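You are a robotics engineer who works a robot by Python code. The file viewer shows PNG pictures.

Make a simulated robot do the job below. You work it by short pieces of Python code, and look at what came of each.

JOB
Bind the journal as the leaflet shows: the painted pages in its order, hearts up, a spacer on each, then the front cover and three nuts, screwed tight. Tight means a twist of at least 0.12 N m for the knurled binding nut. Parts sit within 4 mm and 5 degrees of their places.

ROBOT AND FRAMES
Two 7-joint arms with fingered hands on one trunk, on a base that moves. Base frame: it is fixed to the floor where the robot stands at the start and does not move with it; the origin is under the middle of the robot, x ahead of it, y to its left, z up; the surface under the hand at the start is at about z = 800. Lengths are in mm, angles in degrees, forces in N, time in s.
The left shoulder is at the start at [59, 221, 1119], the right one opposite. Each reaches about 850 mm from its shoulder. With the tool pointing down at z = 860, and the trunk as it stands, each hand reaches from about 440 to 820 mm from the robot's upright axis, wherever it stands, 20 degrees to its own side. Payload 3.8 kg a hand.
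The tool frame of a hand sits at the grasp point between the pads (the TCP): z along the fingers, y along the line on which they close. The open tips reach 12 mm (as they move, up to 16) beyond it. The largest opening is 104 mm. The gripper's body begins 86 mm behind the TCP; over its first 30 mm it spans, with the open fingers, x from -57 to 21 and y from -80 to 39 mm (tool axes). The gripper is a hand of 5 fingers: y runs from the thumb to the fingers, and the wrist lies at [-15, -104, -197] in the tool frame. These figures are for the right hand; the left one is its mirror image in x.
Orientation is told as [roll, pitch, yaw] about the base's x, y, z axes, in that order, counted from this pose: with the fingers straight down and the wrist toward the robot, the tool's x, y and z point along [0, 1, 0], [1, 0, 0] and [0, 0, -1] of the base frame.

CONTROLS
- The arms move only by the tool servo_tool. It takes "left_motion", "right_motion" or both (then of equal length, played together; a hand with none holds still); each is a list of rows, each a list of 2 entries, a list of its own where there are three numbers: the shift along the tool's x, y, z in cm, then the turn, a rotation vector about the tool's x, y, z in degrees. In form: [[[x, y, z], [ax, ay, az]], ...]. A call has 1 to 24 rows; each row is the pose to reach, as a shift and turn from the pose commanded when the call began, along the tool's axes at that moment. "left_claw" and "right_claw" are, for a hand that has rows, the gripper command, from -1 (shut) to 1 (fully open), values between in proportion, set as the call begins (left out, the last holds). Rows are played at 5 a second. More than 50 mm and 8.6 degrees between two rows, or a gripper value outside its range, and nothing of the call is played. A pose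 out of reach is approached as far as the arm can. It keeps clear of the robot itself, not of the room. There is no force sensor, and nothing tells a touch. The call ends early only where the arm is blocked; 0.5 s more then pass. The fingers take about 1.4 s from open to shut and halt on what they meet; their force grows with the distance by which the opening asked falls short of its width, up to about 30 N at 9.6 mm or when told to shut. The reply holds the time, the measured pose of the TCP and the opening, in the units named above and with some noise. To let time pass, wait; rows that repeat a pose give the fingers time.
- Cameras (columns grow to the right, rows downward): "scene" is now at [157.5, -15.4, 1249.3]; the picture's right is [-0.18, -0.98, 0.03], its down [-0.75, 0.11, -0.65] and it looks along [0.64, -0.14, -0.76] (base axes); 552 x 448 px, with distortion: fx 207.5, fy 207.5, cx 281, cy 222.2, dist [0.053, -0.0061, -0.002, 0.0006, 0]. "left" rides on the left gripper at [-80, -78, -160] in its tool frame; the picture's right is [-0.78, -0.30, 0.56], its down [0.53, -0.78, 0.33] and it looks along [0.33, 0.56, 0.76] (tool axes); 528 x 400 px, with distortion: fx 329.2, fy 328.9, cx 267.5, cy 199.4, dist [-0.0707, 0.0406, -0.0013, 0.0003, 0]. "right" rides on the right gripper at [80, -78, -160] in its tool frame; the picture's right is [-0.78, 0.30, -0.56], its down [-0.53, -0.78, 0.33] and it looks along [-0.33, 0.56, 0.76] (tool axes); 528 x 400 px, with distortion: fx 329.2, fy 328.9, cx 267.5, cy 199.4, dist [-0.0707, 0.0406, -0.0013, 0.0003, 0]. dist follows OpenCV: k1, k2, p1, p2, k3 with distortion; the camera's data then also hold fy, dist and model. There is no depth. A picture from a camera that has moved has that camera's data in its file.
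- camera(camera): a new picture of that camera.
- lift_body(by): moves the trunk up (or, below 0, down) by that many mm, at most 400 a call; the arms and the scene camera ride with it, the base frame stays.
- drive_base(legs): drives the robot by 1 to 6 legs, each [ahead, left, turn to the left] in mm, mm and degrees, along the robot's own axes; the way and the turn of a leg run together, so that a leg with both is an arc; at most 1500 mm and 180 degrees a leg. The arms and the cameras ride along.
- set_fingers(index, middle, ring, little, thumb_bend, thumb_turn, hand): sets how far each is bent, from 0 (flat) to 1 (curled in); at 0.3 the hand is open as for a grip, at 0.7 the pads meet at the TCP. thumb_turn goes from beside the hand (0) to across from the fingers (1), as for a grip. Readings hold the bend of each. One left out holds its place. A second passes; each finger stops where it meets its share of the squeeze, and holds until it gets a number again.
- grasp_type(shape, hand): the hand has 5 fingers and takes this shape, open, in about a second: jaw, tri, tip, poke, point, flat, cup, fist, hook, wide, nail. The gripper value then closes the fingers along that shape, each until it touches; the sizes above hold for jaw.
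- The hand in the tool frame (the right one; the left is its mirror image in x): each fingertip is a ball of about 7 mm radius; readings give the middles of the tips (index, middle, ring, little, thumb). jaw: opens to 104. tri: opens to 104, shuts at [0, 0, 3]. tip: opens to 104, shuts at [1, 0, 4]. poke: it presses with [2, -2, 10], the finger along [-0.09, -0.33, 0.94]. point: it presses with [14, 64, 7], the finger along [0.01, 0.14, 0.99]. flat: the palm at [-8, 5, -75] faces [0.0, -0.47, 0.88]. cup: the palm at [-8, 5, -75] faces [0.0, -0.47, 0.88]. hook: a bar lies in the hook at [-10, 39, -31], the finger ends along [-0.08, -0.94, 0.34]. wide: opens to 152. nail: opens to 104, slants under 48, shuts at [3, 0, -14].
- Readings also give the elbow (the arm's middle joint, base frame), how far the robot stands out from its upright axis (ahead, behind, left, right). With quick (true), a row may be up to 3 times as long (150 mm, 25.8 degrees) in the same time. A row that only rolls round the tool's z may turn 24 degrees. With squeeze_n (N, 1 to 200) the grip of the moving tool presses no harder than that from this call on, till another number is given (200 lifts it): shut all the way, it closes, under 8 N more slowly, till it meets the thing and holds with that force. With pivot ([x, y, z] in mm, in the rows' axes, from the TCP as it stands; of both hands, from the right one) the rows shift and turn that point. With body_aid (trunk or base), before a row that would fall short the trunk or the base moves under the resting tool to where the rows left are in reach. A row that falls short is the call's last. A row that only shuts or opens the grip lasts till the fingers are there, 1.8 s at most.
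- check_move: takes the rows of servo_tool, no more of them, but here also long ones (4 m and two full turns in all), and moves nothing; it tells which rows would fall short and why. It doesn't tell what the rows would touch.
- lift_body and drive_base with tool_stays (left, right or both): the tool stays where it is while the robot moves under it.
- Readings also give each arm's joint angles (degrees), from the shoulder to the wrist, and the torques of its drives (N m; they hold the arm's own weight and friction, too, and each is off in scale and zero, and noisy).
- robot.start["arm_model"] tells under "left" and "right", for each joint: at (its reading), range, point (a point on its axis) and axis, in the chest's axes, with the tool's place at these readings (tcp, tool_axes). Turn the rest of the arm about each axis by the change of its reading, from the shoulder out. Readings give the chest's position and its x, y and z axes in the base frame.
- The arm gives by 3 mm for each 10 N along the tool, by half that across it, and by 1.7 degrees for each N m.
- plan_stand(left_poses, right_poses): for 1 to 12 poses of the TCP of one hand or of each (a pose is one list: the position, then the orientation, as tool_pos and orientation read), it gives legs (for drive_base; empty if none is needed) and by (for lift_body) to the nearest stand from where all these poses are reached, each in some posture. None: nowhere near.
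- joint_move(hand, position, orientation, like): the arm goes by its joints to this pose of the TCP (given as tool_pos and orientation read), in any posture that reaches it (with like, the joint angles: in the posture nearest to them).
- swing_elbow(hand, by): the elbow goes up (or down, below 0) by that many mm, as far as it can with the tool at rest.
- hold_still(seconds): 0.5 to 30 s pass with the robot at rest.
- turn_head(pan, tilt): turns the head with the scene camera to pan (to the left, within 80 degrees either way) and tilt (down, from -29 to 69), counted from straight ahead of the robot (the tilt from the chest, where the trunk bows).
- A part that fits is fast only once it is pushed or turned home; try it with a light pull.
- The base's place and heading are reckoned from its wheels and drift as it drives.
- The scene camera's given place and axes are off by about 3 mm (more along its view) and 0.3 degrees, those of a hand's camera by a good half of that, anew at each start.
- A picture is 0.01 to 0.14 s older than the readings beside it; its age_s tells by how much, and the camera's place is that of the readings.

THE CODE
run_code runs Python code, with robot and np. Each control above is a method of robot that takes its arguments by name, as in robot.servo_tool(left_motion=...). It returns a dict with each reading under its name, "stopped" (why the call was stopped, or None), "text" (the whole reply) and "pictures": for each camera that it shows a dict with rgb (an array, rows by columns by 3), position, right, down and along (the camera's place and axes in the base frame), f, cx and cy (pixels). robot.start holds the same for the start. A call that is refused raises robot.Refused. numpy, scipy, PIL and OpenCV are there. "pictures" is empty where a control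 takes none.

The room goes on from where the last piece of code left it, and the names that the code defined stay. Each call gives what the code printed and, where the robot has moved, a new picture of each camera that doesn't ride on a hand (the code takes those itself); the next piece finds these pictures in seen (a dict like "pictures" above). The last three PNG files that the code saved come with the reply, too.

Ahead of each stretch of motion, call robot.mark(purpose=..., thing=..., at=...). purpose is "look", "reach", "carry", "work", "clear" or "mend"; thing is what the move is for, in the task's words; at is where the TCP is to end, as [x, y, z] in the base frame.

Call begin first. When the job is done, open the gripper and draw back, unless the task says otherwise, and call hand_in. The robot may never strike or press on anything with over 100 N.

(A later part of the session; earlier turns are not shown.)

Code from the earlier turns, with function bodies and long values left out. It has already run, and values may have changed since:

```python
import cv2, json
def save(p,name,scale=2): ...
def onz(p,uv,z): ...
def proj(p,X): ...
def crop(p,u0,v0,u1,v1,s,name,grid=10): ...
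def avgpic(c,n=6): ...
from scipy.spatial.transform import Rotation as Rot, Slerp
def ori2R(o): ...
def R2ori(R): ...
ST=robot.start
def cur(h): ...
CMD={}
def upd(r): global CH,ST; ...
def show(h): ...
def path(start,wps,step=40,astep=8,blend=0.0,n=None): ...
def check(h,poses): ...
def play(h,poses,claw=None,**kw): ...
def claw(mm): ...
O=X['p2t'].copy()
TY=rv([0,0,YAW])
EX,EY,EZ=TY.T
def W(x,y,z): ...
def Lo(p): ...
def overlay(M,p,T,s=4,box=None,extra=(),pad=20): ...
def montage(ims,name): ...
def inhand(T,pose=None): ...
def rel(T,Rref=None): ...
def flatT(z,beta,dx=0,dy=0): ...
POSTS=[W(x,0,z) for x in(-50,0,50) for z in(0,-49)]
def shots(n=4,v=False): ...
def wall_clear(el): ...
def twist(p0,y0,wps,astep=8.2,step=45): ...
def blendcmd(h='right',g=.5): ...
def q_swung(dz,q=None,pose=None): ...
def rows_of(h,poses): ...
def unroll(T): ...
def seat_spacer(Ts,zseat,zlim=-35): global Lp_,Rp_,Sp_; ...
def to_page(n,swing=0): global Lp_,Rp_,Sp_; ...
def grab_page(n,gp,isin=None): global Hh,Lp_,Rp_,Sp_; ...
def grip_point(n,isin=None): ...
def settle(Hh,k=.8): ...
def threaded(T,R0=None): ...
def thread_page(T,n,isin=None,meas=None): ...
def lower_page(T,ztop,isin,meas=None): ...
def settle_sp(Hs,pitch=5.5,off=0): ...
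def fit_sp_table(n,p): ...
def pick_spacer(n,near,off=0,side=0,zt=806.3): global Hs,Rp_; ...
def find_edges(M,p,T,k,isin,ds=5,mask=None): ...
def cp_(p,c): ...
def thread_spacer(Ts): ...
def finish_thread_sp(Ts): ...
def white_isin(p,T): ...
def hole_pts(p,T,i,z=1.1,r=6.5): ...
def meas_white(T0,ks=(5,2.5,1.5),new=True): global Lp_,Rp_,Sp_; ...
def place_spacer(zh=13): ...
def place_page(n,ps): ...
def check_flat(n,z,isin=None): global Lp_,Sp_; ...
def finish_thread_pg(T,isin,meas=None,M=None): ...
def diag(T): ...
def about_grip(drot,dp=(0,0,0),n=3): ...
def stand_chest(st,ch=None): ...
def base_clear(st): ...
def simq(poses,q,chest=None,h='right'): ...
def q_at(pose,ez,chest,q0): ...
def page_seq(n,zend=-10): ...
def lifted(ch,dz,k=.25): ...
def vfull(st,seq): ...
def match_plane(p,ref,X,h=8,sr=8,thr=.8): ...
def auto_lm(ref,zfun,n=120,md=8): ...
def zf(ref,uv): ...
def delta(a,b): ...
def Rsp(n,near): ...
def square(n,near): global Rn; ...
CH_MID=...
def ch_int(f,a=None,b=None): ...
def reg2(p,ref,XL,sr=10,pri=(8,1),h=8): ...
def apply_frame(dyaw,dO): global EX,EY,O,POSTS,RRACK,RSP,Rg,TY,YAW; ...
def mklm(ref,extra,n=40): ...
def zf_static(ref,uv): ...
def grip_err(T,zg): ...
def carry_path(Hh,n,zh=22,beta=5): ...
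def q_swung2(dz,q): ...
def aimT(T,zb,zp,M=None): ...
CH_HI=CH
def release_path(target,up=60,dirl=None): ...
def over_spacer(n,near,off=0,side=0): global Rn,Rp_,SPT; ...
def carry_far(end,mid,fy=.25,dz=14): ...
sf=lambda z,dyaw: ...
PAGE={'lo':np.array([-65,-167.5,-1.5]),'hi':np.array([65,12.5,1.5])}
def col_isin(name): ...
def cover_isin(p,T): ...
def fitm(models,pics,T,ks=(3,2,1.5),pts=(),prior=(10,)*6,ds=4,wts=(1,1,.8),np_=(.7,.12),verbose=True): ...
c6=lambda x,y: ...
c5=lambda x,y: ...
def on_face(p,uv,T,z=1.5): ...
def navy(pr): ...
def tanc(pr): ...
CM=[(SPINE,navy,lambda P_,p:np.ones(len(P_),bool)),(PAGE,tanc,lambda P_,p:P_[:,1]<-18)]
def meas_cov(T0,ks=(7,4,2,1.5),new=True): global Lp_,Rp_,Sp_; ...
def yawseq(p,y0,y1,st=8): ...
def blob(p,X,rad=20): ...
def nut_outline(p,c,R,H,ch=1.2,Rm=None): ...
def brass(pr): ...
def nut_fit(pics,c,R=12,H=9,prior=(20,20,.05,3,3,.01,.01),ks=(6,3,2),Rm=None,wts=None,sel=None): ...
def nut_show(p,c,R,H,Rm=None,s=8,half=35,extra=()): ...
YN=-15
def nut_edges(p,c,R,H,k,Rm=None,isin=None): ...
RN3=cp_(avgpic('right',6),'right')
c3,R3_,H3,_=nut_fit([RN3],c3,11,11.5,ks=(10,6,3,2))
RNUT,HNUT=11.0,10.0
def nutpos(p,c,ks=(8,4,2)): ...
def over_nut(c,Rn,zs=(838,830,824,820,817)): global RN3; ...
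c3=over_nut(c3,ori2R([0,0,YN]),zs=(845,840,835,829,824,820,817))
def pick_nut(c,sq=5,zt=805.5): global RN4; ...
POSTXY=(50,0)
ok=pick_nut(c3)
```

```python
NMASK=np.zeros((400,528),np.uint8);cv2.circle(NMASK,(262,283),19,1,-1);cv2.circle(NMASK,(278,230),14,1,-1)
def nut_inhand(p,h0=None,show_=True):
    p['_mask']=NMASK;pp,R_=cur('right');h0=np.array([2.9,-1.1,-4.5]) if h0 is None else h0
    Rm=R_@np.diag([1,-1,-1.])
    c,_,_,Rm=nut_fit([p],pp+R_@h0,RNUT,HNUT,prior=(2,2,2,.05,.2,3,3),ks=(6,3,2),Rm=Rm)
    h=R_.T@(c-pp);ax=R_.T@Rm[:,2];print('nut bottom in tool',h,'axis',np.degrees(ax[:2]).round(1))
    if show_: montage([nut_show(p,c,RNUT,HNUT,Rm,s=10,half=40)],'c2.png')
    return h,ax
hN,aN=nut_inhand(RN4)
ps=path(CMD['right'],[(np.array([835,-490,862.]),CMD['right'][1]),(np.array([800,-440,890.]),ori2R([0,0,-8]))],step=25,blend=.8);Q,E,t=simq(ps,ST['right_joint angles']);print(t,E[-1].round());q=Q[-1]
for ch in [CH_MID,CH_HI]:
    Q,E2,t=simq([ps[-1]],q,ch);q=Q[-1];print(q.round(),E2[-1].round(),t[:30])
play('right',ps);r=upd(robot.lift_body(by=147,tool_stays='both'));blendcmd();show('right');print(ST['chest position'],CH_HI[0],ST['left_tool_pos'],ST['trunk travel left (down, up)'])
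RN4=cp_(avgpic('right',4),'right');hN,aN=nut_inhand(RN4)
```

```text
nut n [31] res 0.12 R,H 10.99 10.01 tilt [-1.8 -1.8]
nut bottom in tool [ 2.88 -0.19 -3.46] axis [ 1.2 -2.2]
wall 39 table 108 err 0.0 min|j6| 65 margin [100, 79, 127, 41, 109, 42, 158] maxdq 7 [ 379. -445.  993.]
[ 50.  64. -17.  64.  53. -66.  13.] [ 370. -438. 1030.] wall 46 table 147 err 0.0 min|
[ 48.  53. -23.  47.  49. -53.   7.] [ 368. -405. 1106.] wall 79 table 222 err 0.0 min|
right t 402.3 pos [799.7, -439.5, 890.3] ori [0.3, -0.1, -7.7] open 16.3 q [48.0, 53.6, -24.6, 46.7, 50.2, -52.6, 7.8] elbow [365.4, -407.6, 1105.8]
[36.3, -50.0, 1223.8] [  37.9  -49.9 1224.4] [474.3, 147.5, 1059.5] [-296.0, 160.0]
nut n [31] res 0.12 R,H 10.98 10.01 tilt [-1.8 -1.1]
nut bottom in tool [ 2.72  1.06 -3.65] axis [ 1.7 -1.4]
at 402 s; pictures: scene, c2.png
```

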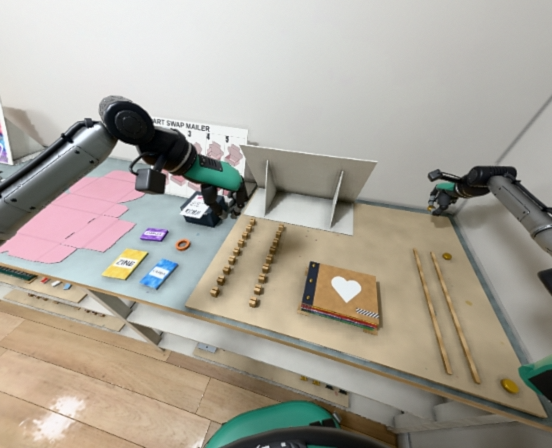

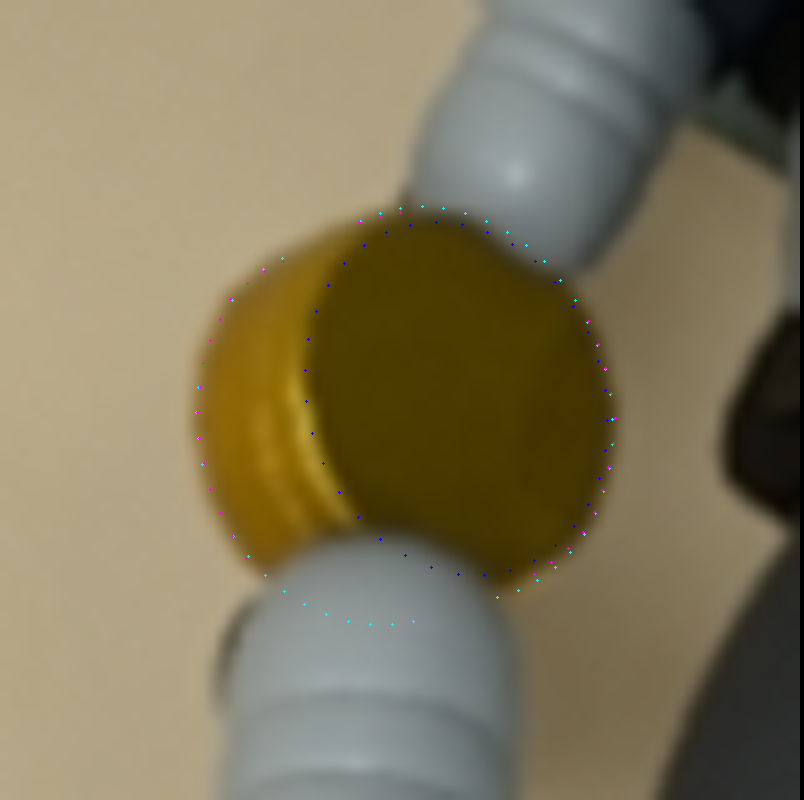

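```python
Y0,Y1=160,-45
def nut_tool(px,z,yaw,h=None,dxy=(0,0)):
    R_=ori2R([0,0,yaw]);h=hN if h is None else h;return (W(px+PAIM[0]+dxy[0],PAIM[1]+dxy[1],z)-R_@h,R_)
PAIM=(.45,.1)
def nut_carry(px,mid,zh=19,y0=None,fy=.22):
    p0,R_=CMD['right'];y0=R2ori(R_)[2] if y0 is None else y0;end=nut_tool(px,zh,Y0);m1=np.r_[mid,end[0][2]+12];m2=end[0]*.85+m1*.15;m2[2]=end[0][2]+12
    return twist(p0,y0,[(m1,y0+(Y0-y0)*fy),(m2,y0+(Y0-y0)*.8),(end[0],Y0)],astep=8.3,step=42)
ps=nut_carry(50,(720,-290));stroke=[nut_tool(50,0,y) for y in np.linspace(Y0,Y1,26)]
Q,E,t=simq(ps,ST['right_joint angles']);print(len(ps),t,[round(wall_clear(e)) for e in E])
for k in (0,4):
    q=np.array(ST['right_joint angles']) if k==0 else Q[k-1]
    for dz in ((-20,-30,-40,-50) if k==0 else (-30,-45,-60,-75)):
        Q1,E1,t1=simq(ps[k:],q_swung(dz,q));Q2_,E2,t2=simq(stroke,Q1[-1]);print(k,dz,t1,'\n      stroke',t2,E2[9].round())
```

```text
21 wall 30 table 179 err 0.0 min|j6| 53 margin [94, 57, 99, 55, 72, 8, 68] maxdq 8 [60, 47, 39, 34, 32, 31, 32, 34, 38, 44, 51, 59, 68, 79, 91, 104, 118, 132, 147, 161, 175]
0 -20 wall 61 table 155 err 0.0 min|j6| 59 margin [89, 54, 105, 55, 79, 5, 68] maxdq 8 
      stroke wall 100 table 100 err 0.0 min|j6| 73 margin [68, 19, 106, 20, 82, 5, 66] maxdq 8 [ 278. -370.  989.]
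0 -30 wall 89 table 139 err 0.0 min|j6| 62 margin [89, 53, 108, 55, 81, 3, 68] maxdq 8 
      stroke wall 143 table 88 err 0.0 min|j6| 79 margin [66, 9, 109, 20, 84, 4, 66] maxdq 8 [ 259. -331.  963.]
0 -40 wall 137 table 111 err 0.0 min|j6| 66 margin [91, 49, 110, 55, 83, 2, 68] maxdq 8 
      stroke wall 194 table 77 err 0.0 min|j6| 79 margin [63, 3, 112, 20, 87, 2, 65] maxdq 8 [ 234. -258.  940.]
0 -50 wall 163 table 100 err 0.0 min|j6| 68 margin [94, 42, 111, 55, 84, 1, 68] maxdq 8 
      stroke wall 197 table 78 err 0.0 min|j6| 78 margin [63, 2, 113, 20, 88, 1, 65] maxdq 9 [ 223. -206.  939.]
4 -30 wall 49 table 163 err 0.0 min|j6| 61 margin [90, 55, 104, 58, 78, 6, 68] maxdq 7 
      stroke wall 80 table 88 err 0.0 min|j6| 68 margin [71, 23, 104, 20, 80, 4, 66] maxdq 9 [ 289. -387. 1006.]
4 -45 wall 62 table 155 err 0.0 min|j6| 65 margin [89, 54, 105, 58, 79, 5, 68] maxdq 6 
      stroke wall 101 table 100 err 0.0 min|j6| 73 margin [68, 19, 106, 20, 82, 5, 66] maxdq 8 [ 278. -369.  988.]
4 -60 wall 78 table 145 err 0.0 min|j6| 69 margin [89, 54, 107, 58, 81, 4, 68] maxdq 6 
      stroke wall 127 table 93 err 0.0 min|j6| 77 margin [66, 12, 108, 20, 84, 4, 66] maxdq 8 [ 266. -345.  971.]
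4 -75 wall 100 table 131 err 0.0 min|j6| 73 margin [89, 53, 108, 58, 82, 3, 68] maxdq 6 
      stroke wall 160 table 83 err 0.0 min|j6| 81 margin [65, 7, 110, 20, 85, 3, 65] maxdq 8 [ 252. -314.  955.]
at 402 s; pictures: none, as the robot has not moved
```

```python
upd(robot.swing_elbow(hand='right',by=-20));blendcmd()
ps=nut_carry(50,(720,-290));Q,E,t=simq(ps,ST['right_joint angles']);t2=check('right',ps);print(t,t2)
if 'every' in t2 and min(wall_clear(e) for e in E)>35:
    play('right',ps);show('right');blendcmd()
    Rp_,Lp_,Sp_=shots(5,True);hN,aN=nut_inhand(Rp_,hN,False);p,R_=cur('right');cn=p+R_@hN;print(Lo(cn))
    montage([overlay(PAGE,Rp_,flatT(-8.6,0),4,box=(130,170,380,390),extra=POSTS[:6]),nut_show(Lp_,cn,RNUT,HNUT,s=8,half=40,extra=POSTS)],'c1.png')
    montage([nut_show(Sp_,cn,RNUT,HNUT,s=12,half=35,extra=POSTS)],'c2.png')
```

```text
wall 56 table 160 err 0.0 min|j6| 58 margin [89, 55, 105, 55, 79, 5, 68] maxdq 8 every row is in reach
right t 407.8 pos [518.1, -58.1, 881.0] ori [0.2, 0.3, 160.2] open 16.1 q [51.7, 34.2, -48.0, 78.1, 89.4, -106.9, -103.6] elbow [389.0, -312.0, 1068.1]
left 32 [-0.71  0.33 -0.48  0.   -0.    0.02] res 0.05585031739812508
scene 28 [-0.16 -1.96 -3.18  0.13  0.    0.02] res 0.06186824418304582
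nut n [26] res 0.11 R,H 11.0 10.04 tilt [2.1 0.7]
nut bottom in tool [ 2.08  0.78 -3.82] axis [ 1.7 -1.3]
[50.35 -0.24 19.31]
at 408 s; pictures: scene, c1.png, c2.png
```

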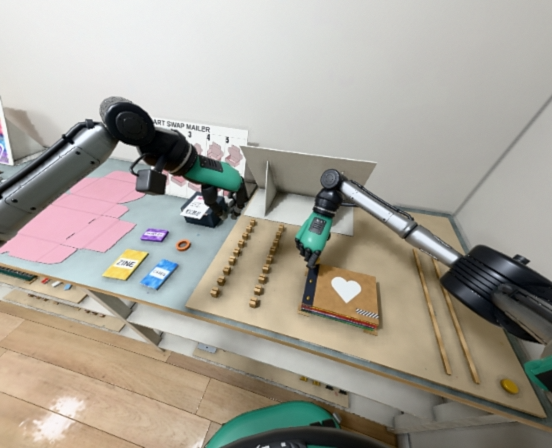

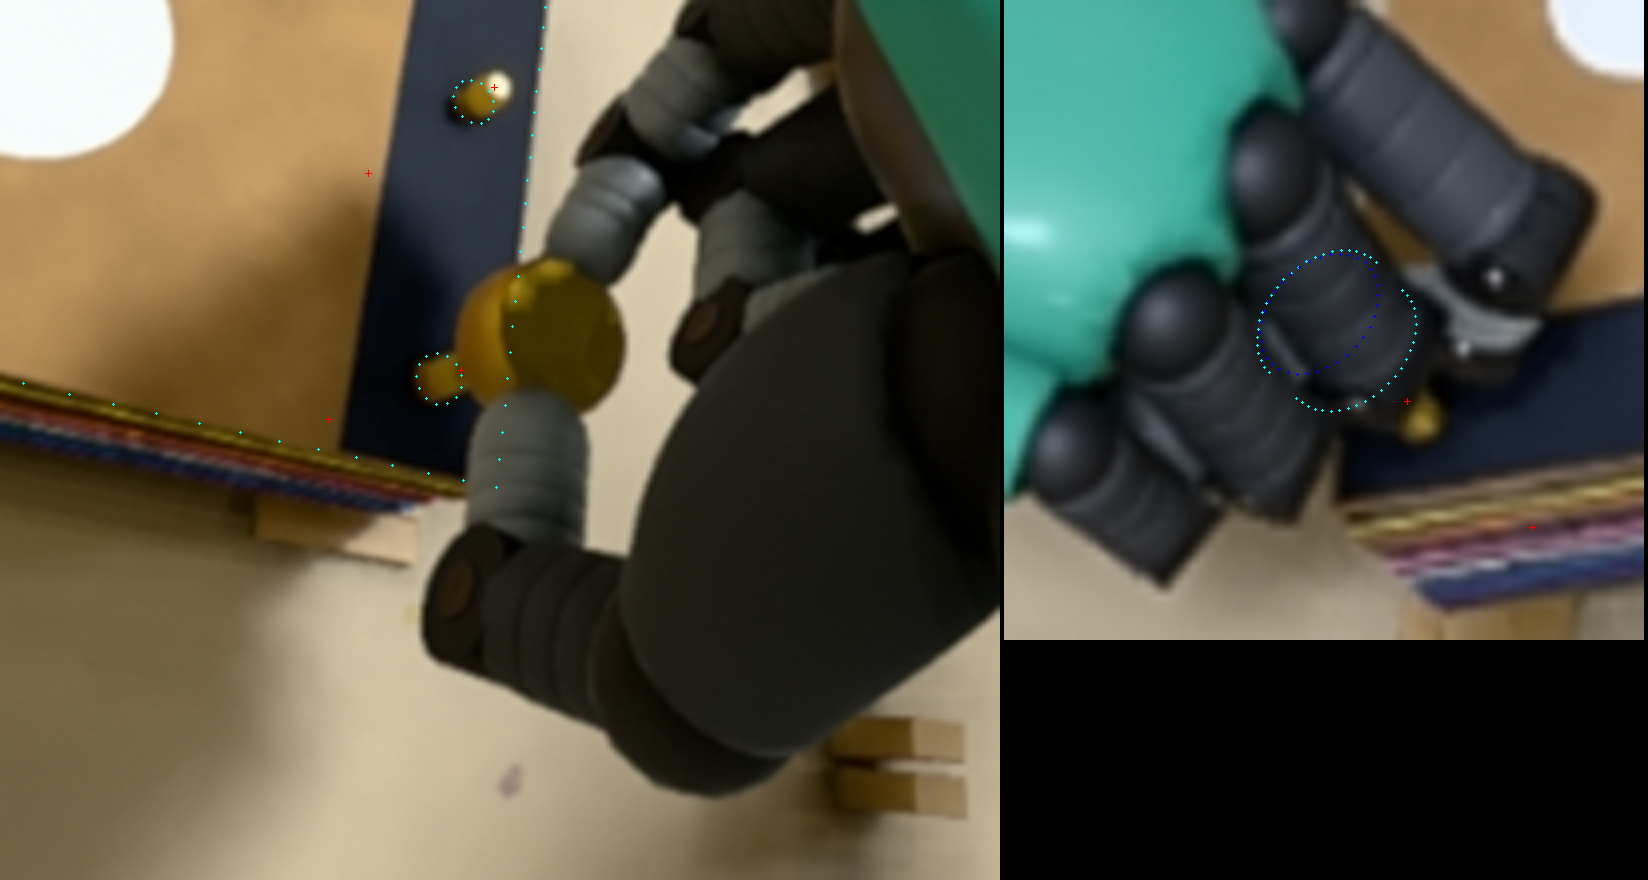

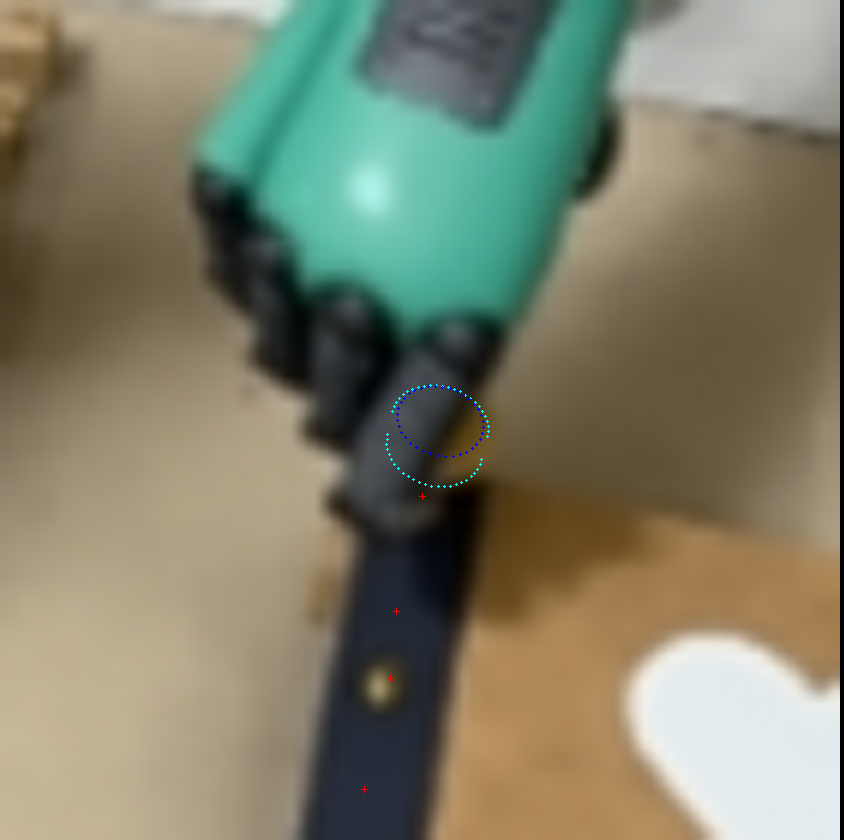

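```python
def post_top(p,px,z=.7,r=4.5):
    th=np.linspace(0,2*np.pi,24)[:-1];ring=proj(p,W(px+.45,0,z)+np.c_[r*np.cos(th),r*np.sin(th),th*0]);im=p['rgb'].astype(float)
    m=np.zeros(im.shape[:2],np.uint8);cv2.fillPoly(m,[np.round(ring).astype(np.int32)],1);v,u=np.nonzero(m);b=im[v,u].sum(1)
    w=np.clip((b-.6*b.max())/(.2*b.max()),0,1);uv=np.array([(w*u).sum(),(w*v).sum()])/w.sum();return Lo(onz(p,uv,O[2]+z)),w.sum(),uv
for px in (0,-50): print(px,post_top(Rp_,px))
Tc=fitm(CM,[Rp_],flatT(-8.6,0),ks=(4,2,1.5),prior=(3,3,1,.2,.2,1),np_=(.01,.001));print(rel(Tc))
crop(Rp_,215,105,305,295,5,'c1.png');crop(Rp_,220,235,295,285,14,'c2.png')
```

```text
0 (array([-0.09,  0.45,  0.7 ]), np.float64(23.168555240793204), array([254.2, 191. ]))
-50 (array([-50.01,   0.68,   0.7 ]), np.float64(17.934210526315788), array([261.24, 133.11]))
  n 122 mad 0.09; cam [-0. -0.  0.  0.  0. -0.]
(array([ 1.05, -0.11, -8.52]), array([-0.31, -0.09, -0.79]))
at 408 s; pictures: c1.png, c2.png
```

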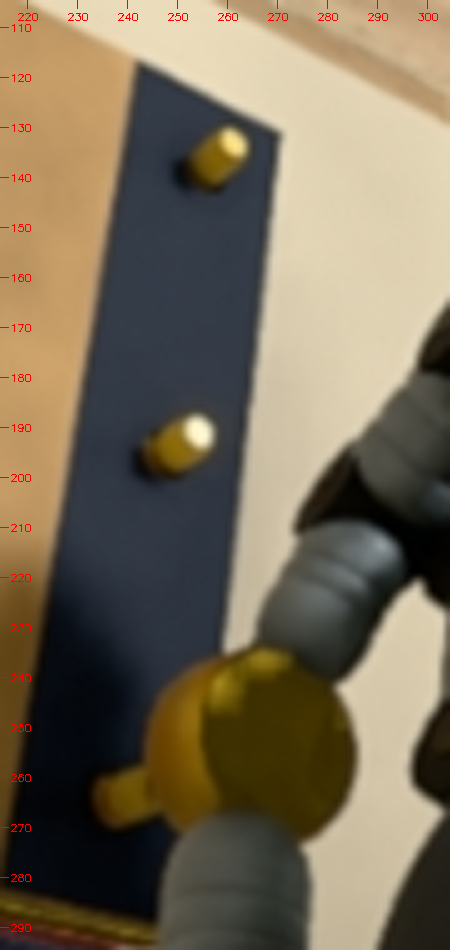

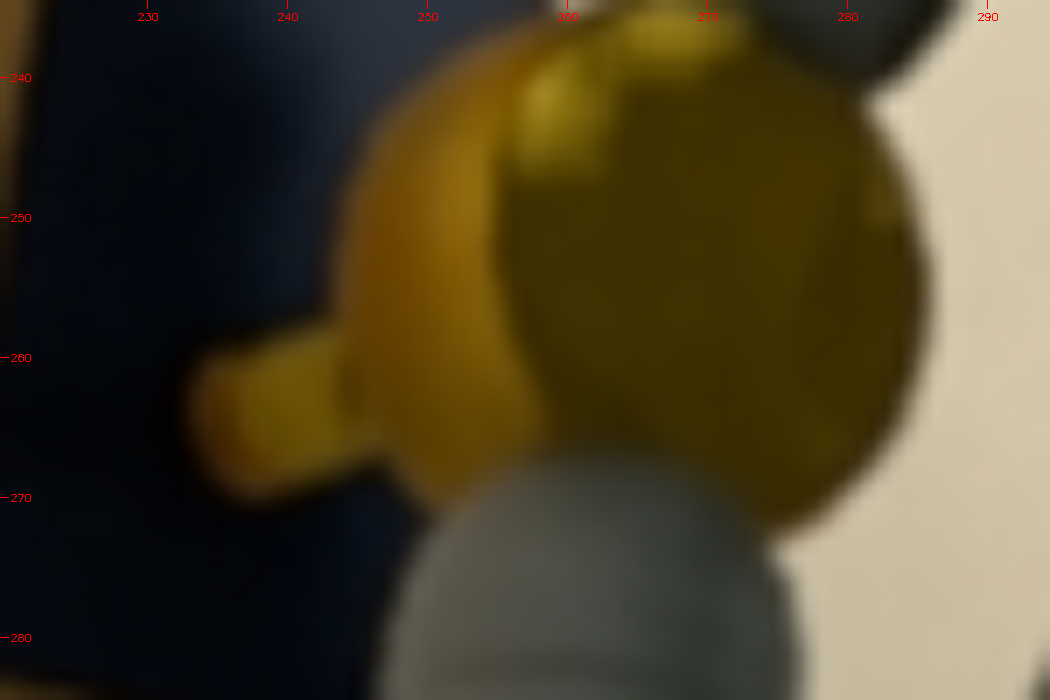

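```python
def nut_state(n=4,name='c1.png'):
    global Rp_,Lp_,Sp_,hN,aN
    Rp_,Lp_,Sp_=shots(n);hN,aN=nut_inhand(Rp_,hN,False);p,R_=cur('right');cn=p+R_@hN
    print('nut',Lo(cn).round(2),'tool cmd-meas',((CMD['right'][0]-p)@TY).round(1),'yaw',ST['right_orientation'],'open',ST['right_opening'],'tips',ST['right_fingertips'][0],ST['right_fingertips'][4],'tau',ST['right_joint torques'])
    montage([nut_show(Rp_,cn,RNUT,HNUT,s=6,half=45),nut_show(Lp_,cn,RNUT,HNUT,s=9,half=30),nut_show(Sp_,cn,RNUT,HNUT,s=15,half=18)],name);return Lo(cn)
PT=np.array([49.85,.25]);p0,R_=CMD['right'];l=Lo(cn);d=TY@np.r_[PT-l[:2],0]
play('right',[(p0+d+EZ*(z-l[2]),R_) for z in (11,5,2.5)]);l=nut_state()
p0,R_=CMD['right'];d=TY@np.r_[PT-l[:2],0]*.8
play('right',[(p0+d+EZ*(z-l[2]),R_) for z in (l[2]-.7,-.5,-2.5)]);l=nut_state()
```

```text
nut n [22] res 0.21 R,H 11.01 10.08 tilt [3.8 1.1]
nut bottom in tool [ 3.56  1.77 -5.24] axis [ 3.1 -2.4]
nut [50.4   1.03  3.63] tool cmd-meas [-1.6 -1.5  0.2] yaw [0.2, 0.3, 160.0] open 16.1 tips [3.0, 15.1, -12.9] [3.1, -17.2, -15.5] tau [10.88, 3.29, 7.5, 3.85, 1.04, -0.17, 0.21]
nut n [26] res 0.12 R,H 11.02 10.12 tilt [3.4 2.5]
nut bottom in tool [ 4.52 -0.22 -6.87] axis [ 2.3 -3.5]
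nut [49.83 -1.6   1.27] tool cmd-meas [ 0.1 -0.9 -1.9] yaw [0.2, 0.4, 160.0] open 17.0 tips [3.0, 15.1, -12.9] [3.1, -17.2, -15.5] tau [9.43, 3.09, 6.19, 2.77, 0.52, -0.05, 0.11]
at 410 s; pictures: scene, c1.png
```

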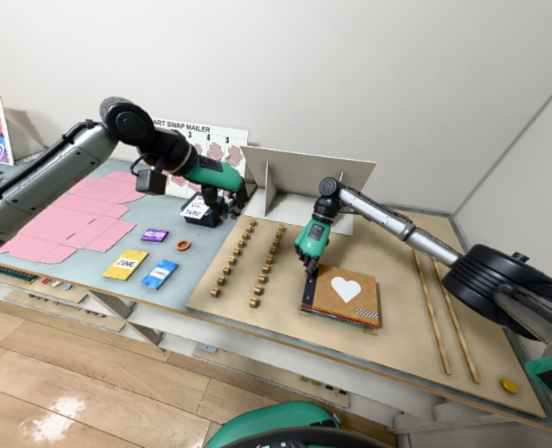

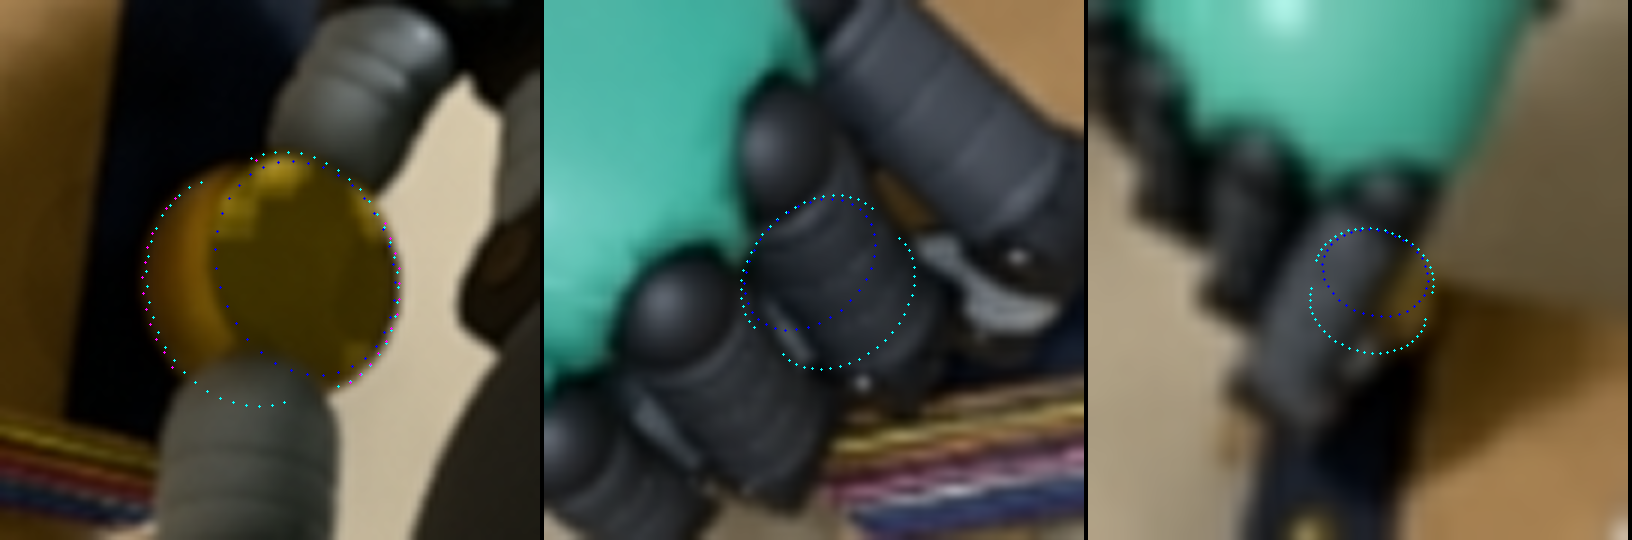

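```python
def cr(p,box=(230,220,300,290),s=9): return np.ascontiguousarray(cv2.resize(p['rgb'][box[1]:box[3],box[0]:box[2]],None,fx=s,fy=s,interpolation=cv2.INTER_CUBIC))
montage([cr(RN4),cr(Rp_)],'c1.png')
def nut_inhand(p,h0=None,show_=False,pz=.3):
    p['_mask']=NMASK;pp,R_=cur('right');h0=np.array([2.7,0,-3.7]) if h0 is None else h0
    Rm=R_@np.diag([1,-1,-1.])
    c,_,_,Rm=nut_fit([p],pp+R_@h0,RNUT,HNUT,prior=(4,4,pz,.4,.2,3,3),ks=(5,3,2),Rm=Rm)
    h=R_.T@(c-pp);ax=R_.T@Rm[:,2];print('nut bottom in tool',h,'axis',np.degrees(ax[:2]).round(1))
    return h,ax
hN,aN=nut_inhand(Rp_);p,R_=cur('right');print(Lo(p+R_@hN),Lo(p))
for px in (0,-50): print(px,post_top(Rp_,px))
```

```text
nut n [26] res 0.155 R,H 11.34 10.07 tilt [3.6 1.5]
nut bottom in tool [ 2.86  1.37 -3.74] axis [ 2.9 -2.6]
[48.76  0.4  -1.87] [50.85  2.78 -5.61]
0 (array([-0.97,  0.96,  0.7 ]), np.float64(25.899852724594993), array([271.64, 179.82]))
-50 (array([-51.06,   1.12,   0.7 ]), np.float64(19.121212121212125), array([277.08, 118.89]))
at 410 s; pictures: c1.png
```

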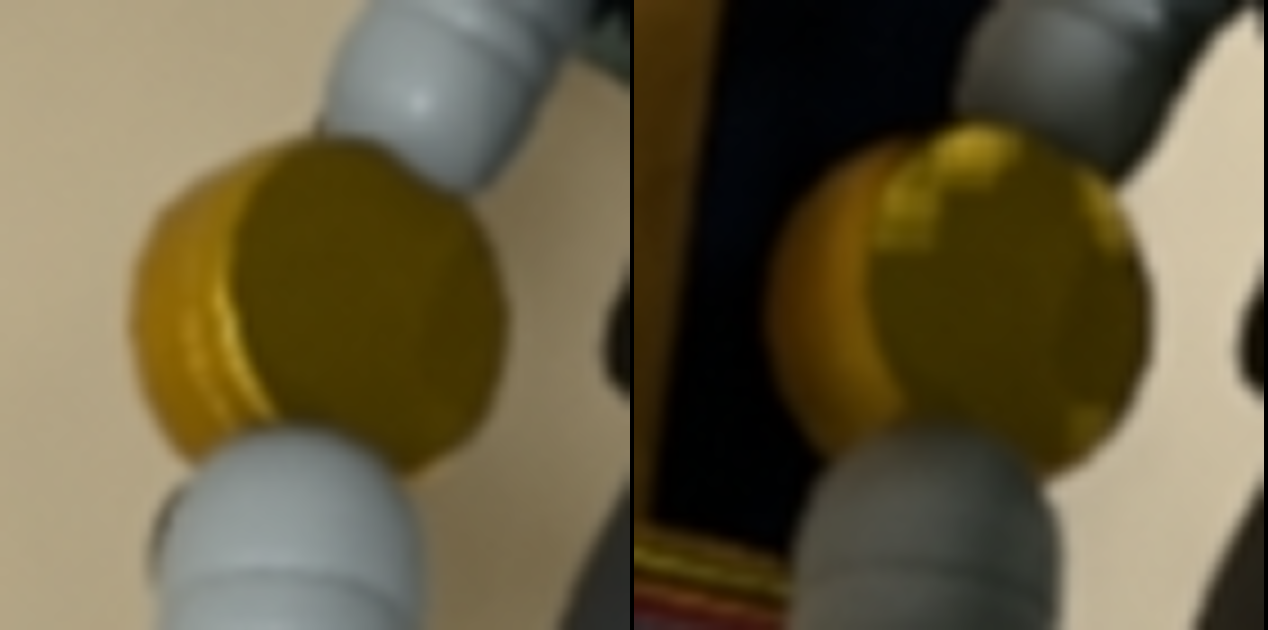

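```python
def turn(y0,y1,dz,c=None,h=None,st=8.2,**kw):
    p0,R0_=CMD['right'];h=hN if h is None else h;c=p0+R0_@h if c is None else c;n=int(np.ceil(abs(y1-y0)/st));ps=[]
    for f in np.linspace(0,1,n+1)[1:]:
        R_=ori2R([0,0,y0+(y1-y0)*f]);ps.append((c+EZ*dz*f-R_@h,R_))
    Q,E,t=simq(ps,ST['right_joint angles']);assert min(wall_clear(e) for e in E)>30,t
    t2=check('right',ps);assert 'every' in t2,t2
    return play('right',ps,**kw)
def nut_state(n=4,name='c1.png'):
    global Rp_,Lp_,Sp_,hM,aN
    Rp_,Lp_,Sp_=shots(n);hM,aN=nut_inhand(Rp_);p,R_=cur('right');cn=p+R_@hM
    print('nut',Lo(cn).round(2),'tool',Lo(p).round(1),'cmd-meas',((CMD['right'][0]-p)@TY).round(1),'ori',ST['right_orientation'],'open',ST['right_opening'],'tips',ST['right_fingertips'][0],ST['right_fingertips'][4],'tau',ST['right_joint torques'])
    montage([nut_show(Rp_,cn,RNUT,HNUT,s=6,half=45),nut_show(Lp_,cn,RNUT,HNUT,s=9,half=30),nut_show(Sp_,cn,RNUT,HNUT,s=15,half=18)],name);return Lo(cn)
hN=np.array([2.8,.8,-3.7])
robot.mark(purpose='work',thing='the nut on the far post',at=W(50,0,-10).tolist())
cC=W(49.7,.4,Lo(CMD['right'][0]+CMD['right'][1]@hN)[2]);print(Lo(CMD['right'][0]+CMD['right'][1]@hN))
turn(160,80,-.3,cC);l=nut_state()
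```

```text
[49.48 -0.61 -3.81]
nut n [31] res 0.185 R,H 11.06 10.06 tilt [ 0.7 -4.4]
nut bottom in tool [ 0.8  -1.05 -3.72] axis [ 4.2 -1.5]
nut [52.4   0.41 -3.48] tool [53.3  1.4 -7.2] cmd-meas [-0.9 -2.  -0.6] ori [0.3, 0.0, 79.8] open 16.9 tips [2.5, 14.1, -13.7] [2.1, -17.5, -14.3] tau [7.29, 6.93, 8.2, 4.39, 0.92, 0.44, 0.18]
at 412 s; pictures: scene, c1.png
```

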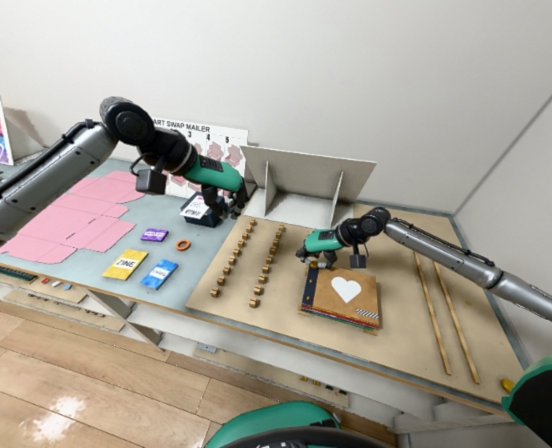

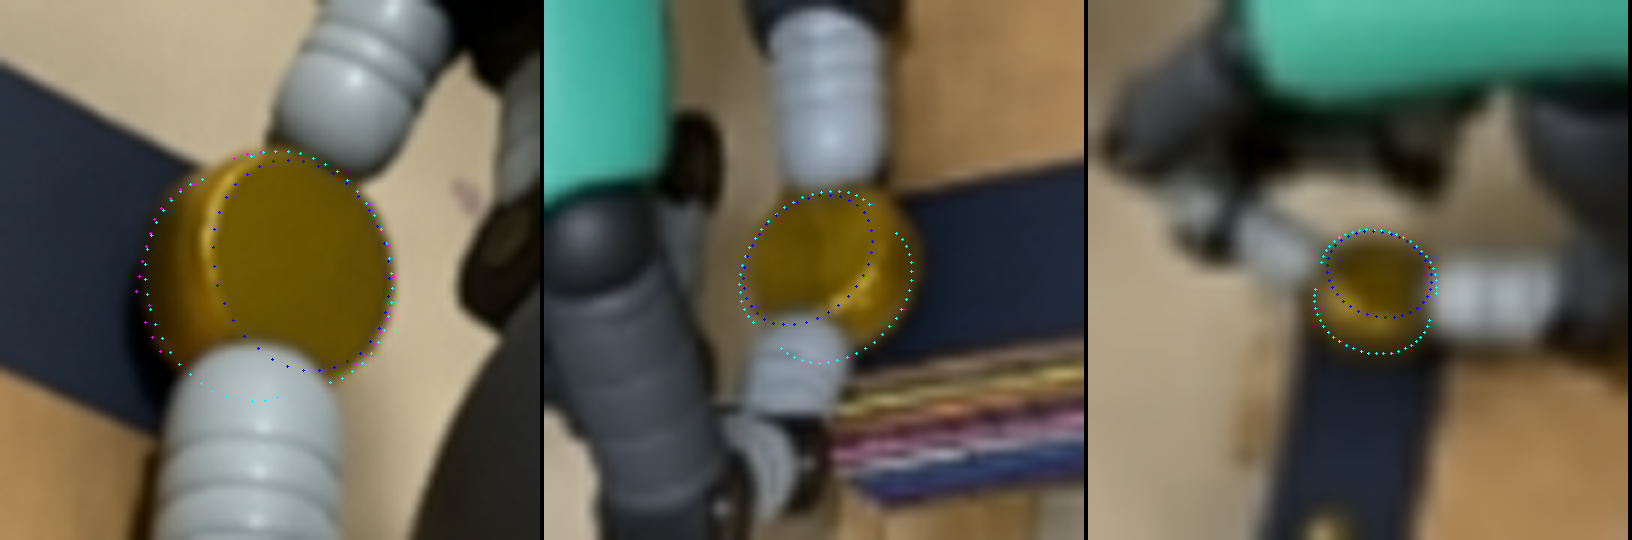

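```python
def finger_mask(p,r=9.5):
    m=np.zeros(p['rgb'].shape[:2],np.uint8);pp,R_=cur('right')
    for i in (0,4):
        X=pp+R_@np.array(ST['right_fingertips'][i]);u=proj(p,X);rr=p['f']*r/np.linalg.norm(X-p['position']);cv2.circle(m,(int(round(u[0])),int(round(u[1]))),int(round(rr)),1,-1)
    return m
def nut_world(c0,use=(0,1,2),mask=True,name='c1.png',tilt=2):
    pics=[[Rp_,Lp_,Sp_][i] for i in use]
    for p in pics: p['_mask']=finger_mask(p) if mask else None
    c,R,H,Rm=nut_fit(pics,c0,RNUT,HNUT,prior=(3,3,3,.2,.15,tilt,tilt),ks=(4,2.5,1.5),wts=[(.4,1,1)[i] for i in use])
    print('nut world',Lo(c).round(2))
    montage([nut_show(Rp_,c,RNUT,HNUT,Rm,s=6,half=45),nut_show(Lp_,c,RNUT,HNUT,Rm,s=9,half=30),nut_show(Sp_,c,RNUT,HNUT,Rm,s=15,half=18)],name);return Lo(c)
l=nut_world(W(50.4,0,-3),(1,2));l=nut_world(W(50.4,0,-3))
for px in (0,-50): print(px,post_top(Rp_,px))
```

```text
nut n [31, 35] res 0.19 R,H 10.62 9.97 tilt [0.  0.1]
nut world [49.36  0.98  0.24]
nut n [23, 30, 36] res 0.25 R,H 10.64 9.97 tilt [-0. -0.]
nut world [49.88  0.53 -0.61]
0 (array([ 1.35, -0.08,  0.7 ]), np.float64(58.819306930693074), array([183.67, 218.14]))
-50 (array([-48.42,  -0.01,   0.7 ]), np.float64(67.60202604920406), array([ 86.13, 170.22]))
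at 412 s; pictures: c1.png
```

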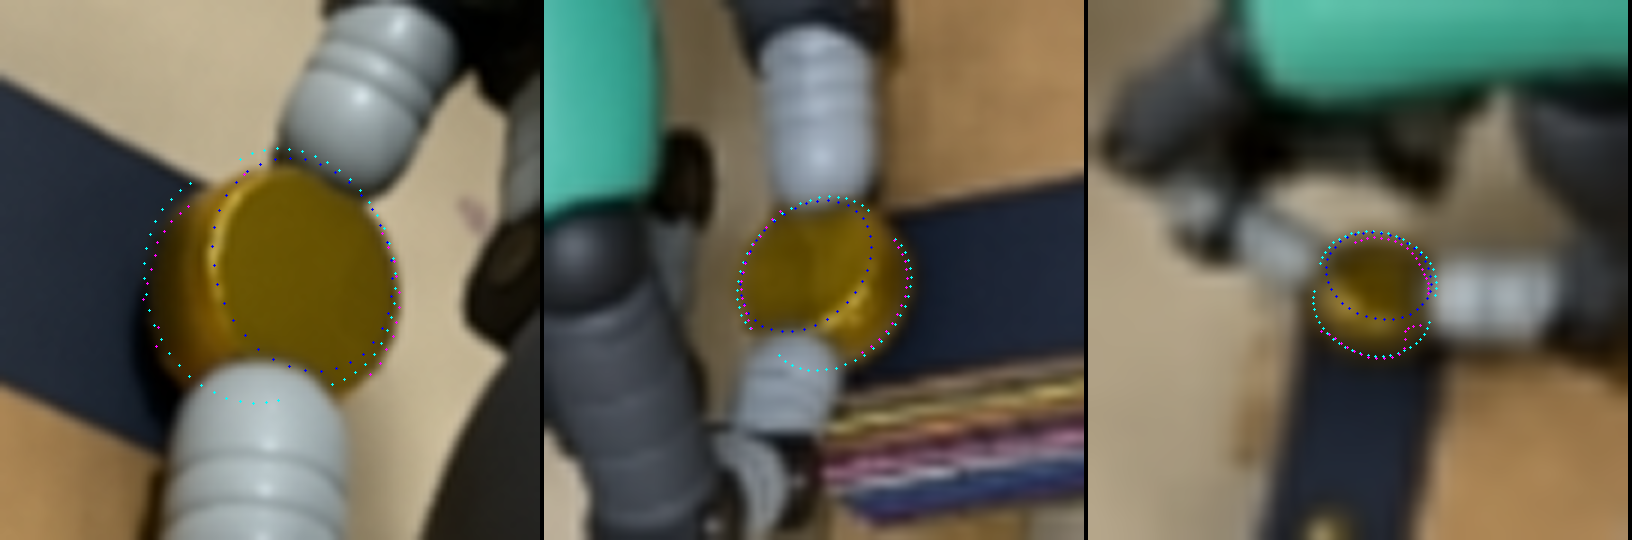

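```python
def nut_z(px,cam,z0=-2):
    cam['_mask']=finger_mask(cam);c,R,H,Rm=nut_fit([cam],W(px+.4,.1,z0),RNUT,HNUT,prior=(.05,.05,5,.4,.05,.05,.05),ks=(4,2.5,1.5));return Lo(c)[2]
print('z by left',nut_z(50,Lp_),'scene',nut_z(50,Sp_))
cC=W(50.1,.1,-4.1);turn(80,-40,-.5,cC);l=nut_state()
for px in (0,-50): print(px,proj(Rp_,W(px,0,0)))
save(Rp_,'right.png')
```

```text
nut n [30] res 0.065 R,H 10.62 10.0 tilt [ 0. -0.]
nut n [38] res 0.115 R,H 10.36 10.0 tilt [-0.  0.]
z by left -1.3085201860943698 scene -2.6771029445915246
nut n [16] res 0.24 R,H 11.32 10.02 tilt [-2.3  4.2]
nut bottom in tool [ 2.07  0.22 -3.72] axis [4.4 1.7]
nut [49.35  0.48 -1.99] tool [48.  -1.1 -5.7] cmd-meas [-0.1 -0.7 -2.6] ori [0.0, 0.2, -40.3] open 17.1 tips [3.2, 15.8, -14.4] [3.8, -17.0, -15.0] tau [7.8, -0.82, 3.27, 6.04, -0.19, 0.3, 0.18]
0 [285.09 346.97]
-50 [307.29 449.82]
at 416 s; pictures: scene, c1.png, right.png
```

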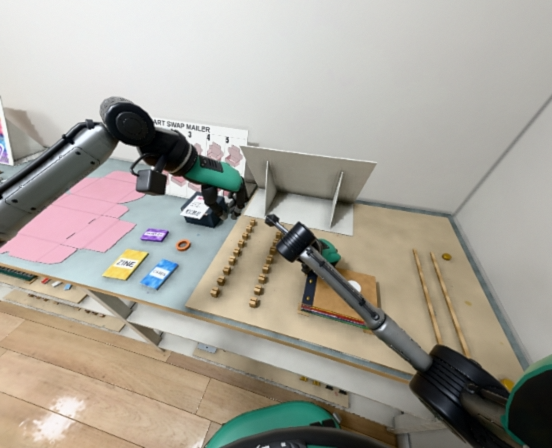

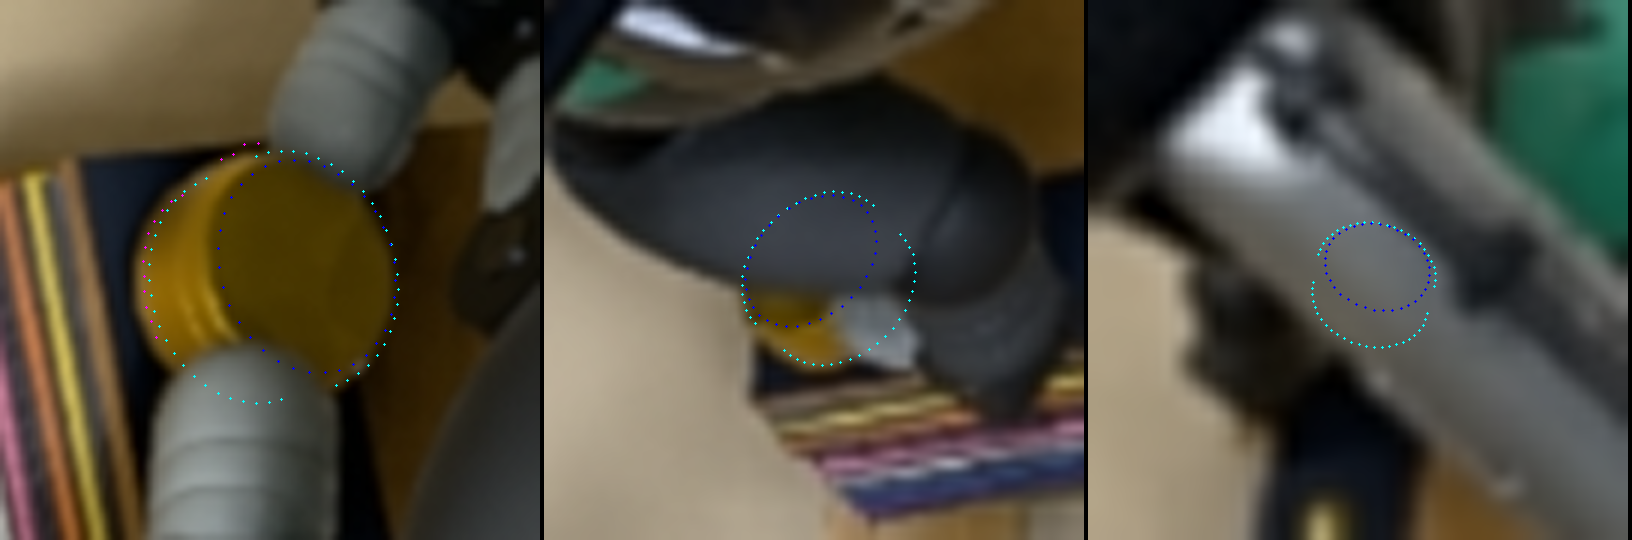

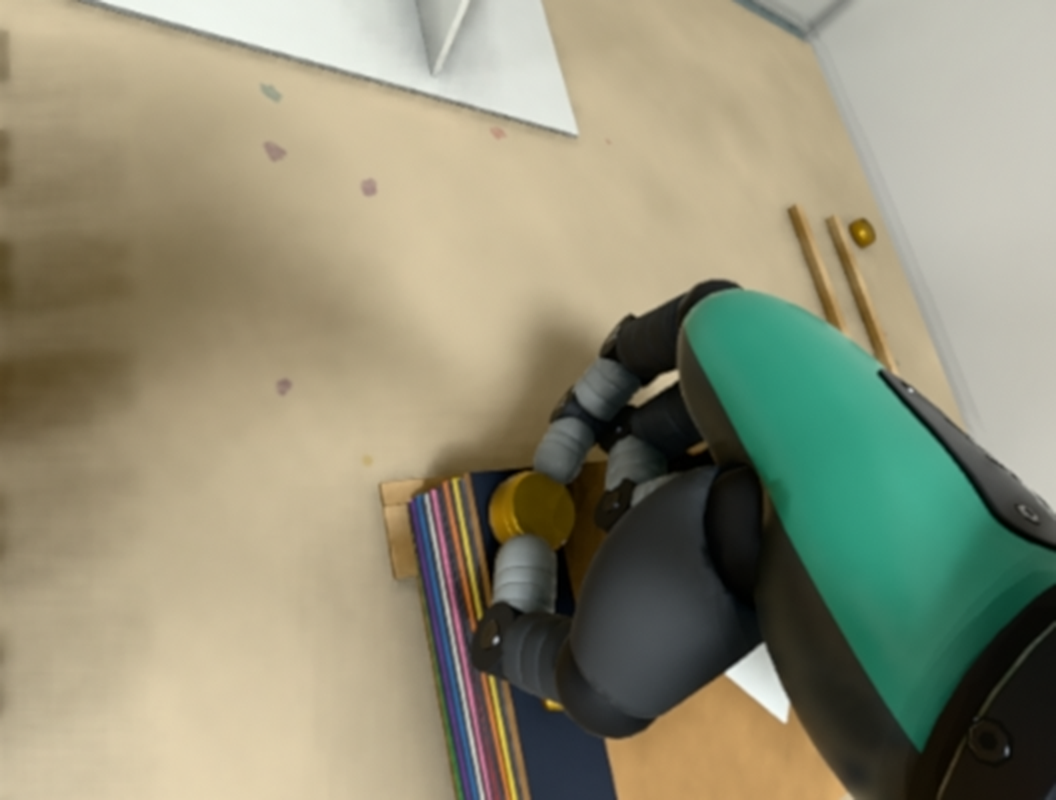

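```python
R_before=Rp_;L_before=Lp_;pb=cur('right')[0]
p0,R_=CMD['right'];play('right',[(p0+EZ*k,R_) for k in (3,6,7.5)]);l=nut_state()
print(cur('right')[0]-pb)
bx=(350,95,385,130)
montage([cr(R_before,(235,225,295,285),7),cr(Rp_,(235,225,295,285),7),cr(L_before,bx,12),cr(Lp_,bx,12)],'c2.png')
```

```text
nut n [20] res 0.22 R,H 10.96 10.0 tilt [0.1 1.2]
nut bottom in tool [ 5.29 -2.39 -3.68] axis [0.7 1. ]
nut [48.68  3.69  1.67] tool [47.5 -2.  -2. ] cmd-meas [0.3 0.3 1.2] ori [-0.2, 0.3, -40.1] open 16.5 tips [3.1, 16.1, -13.6] [3.8, -17.0, -15.0] tau [8.23, -0.9, 2.94, 7.15, -0.72, 0.14, 0.21]
[-0.5 -0.9  3.7]
at 417 s; pictures: scene, c1.png, c2.png
```

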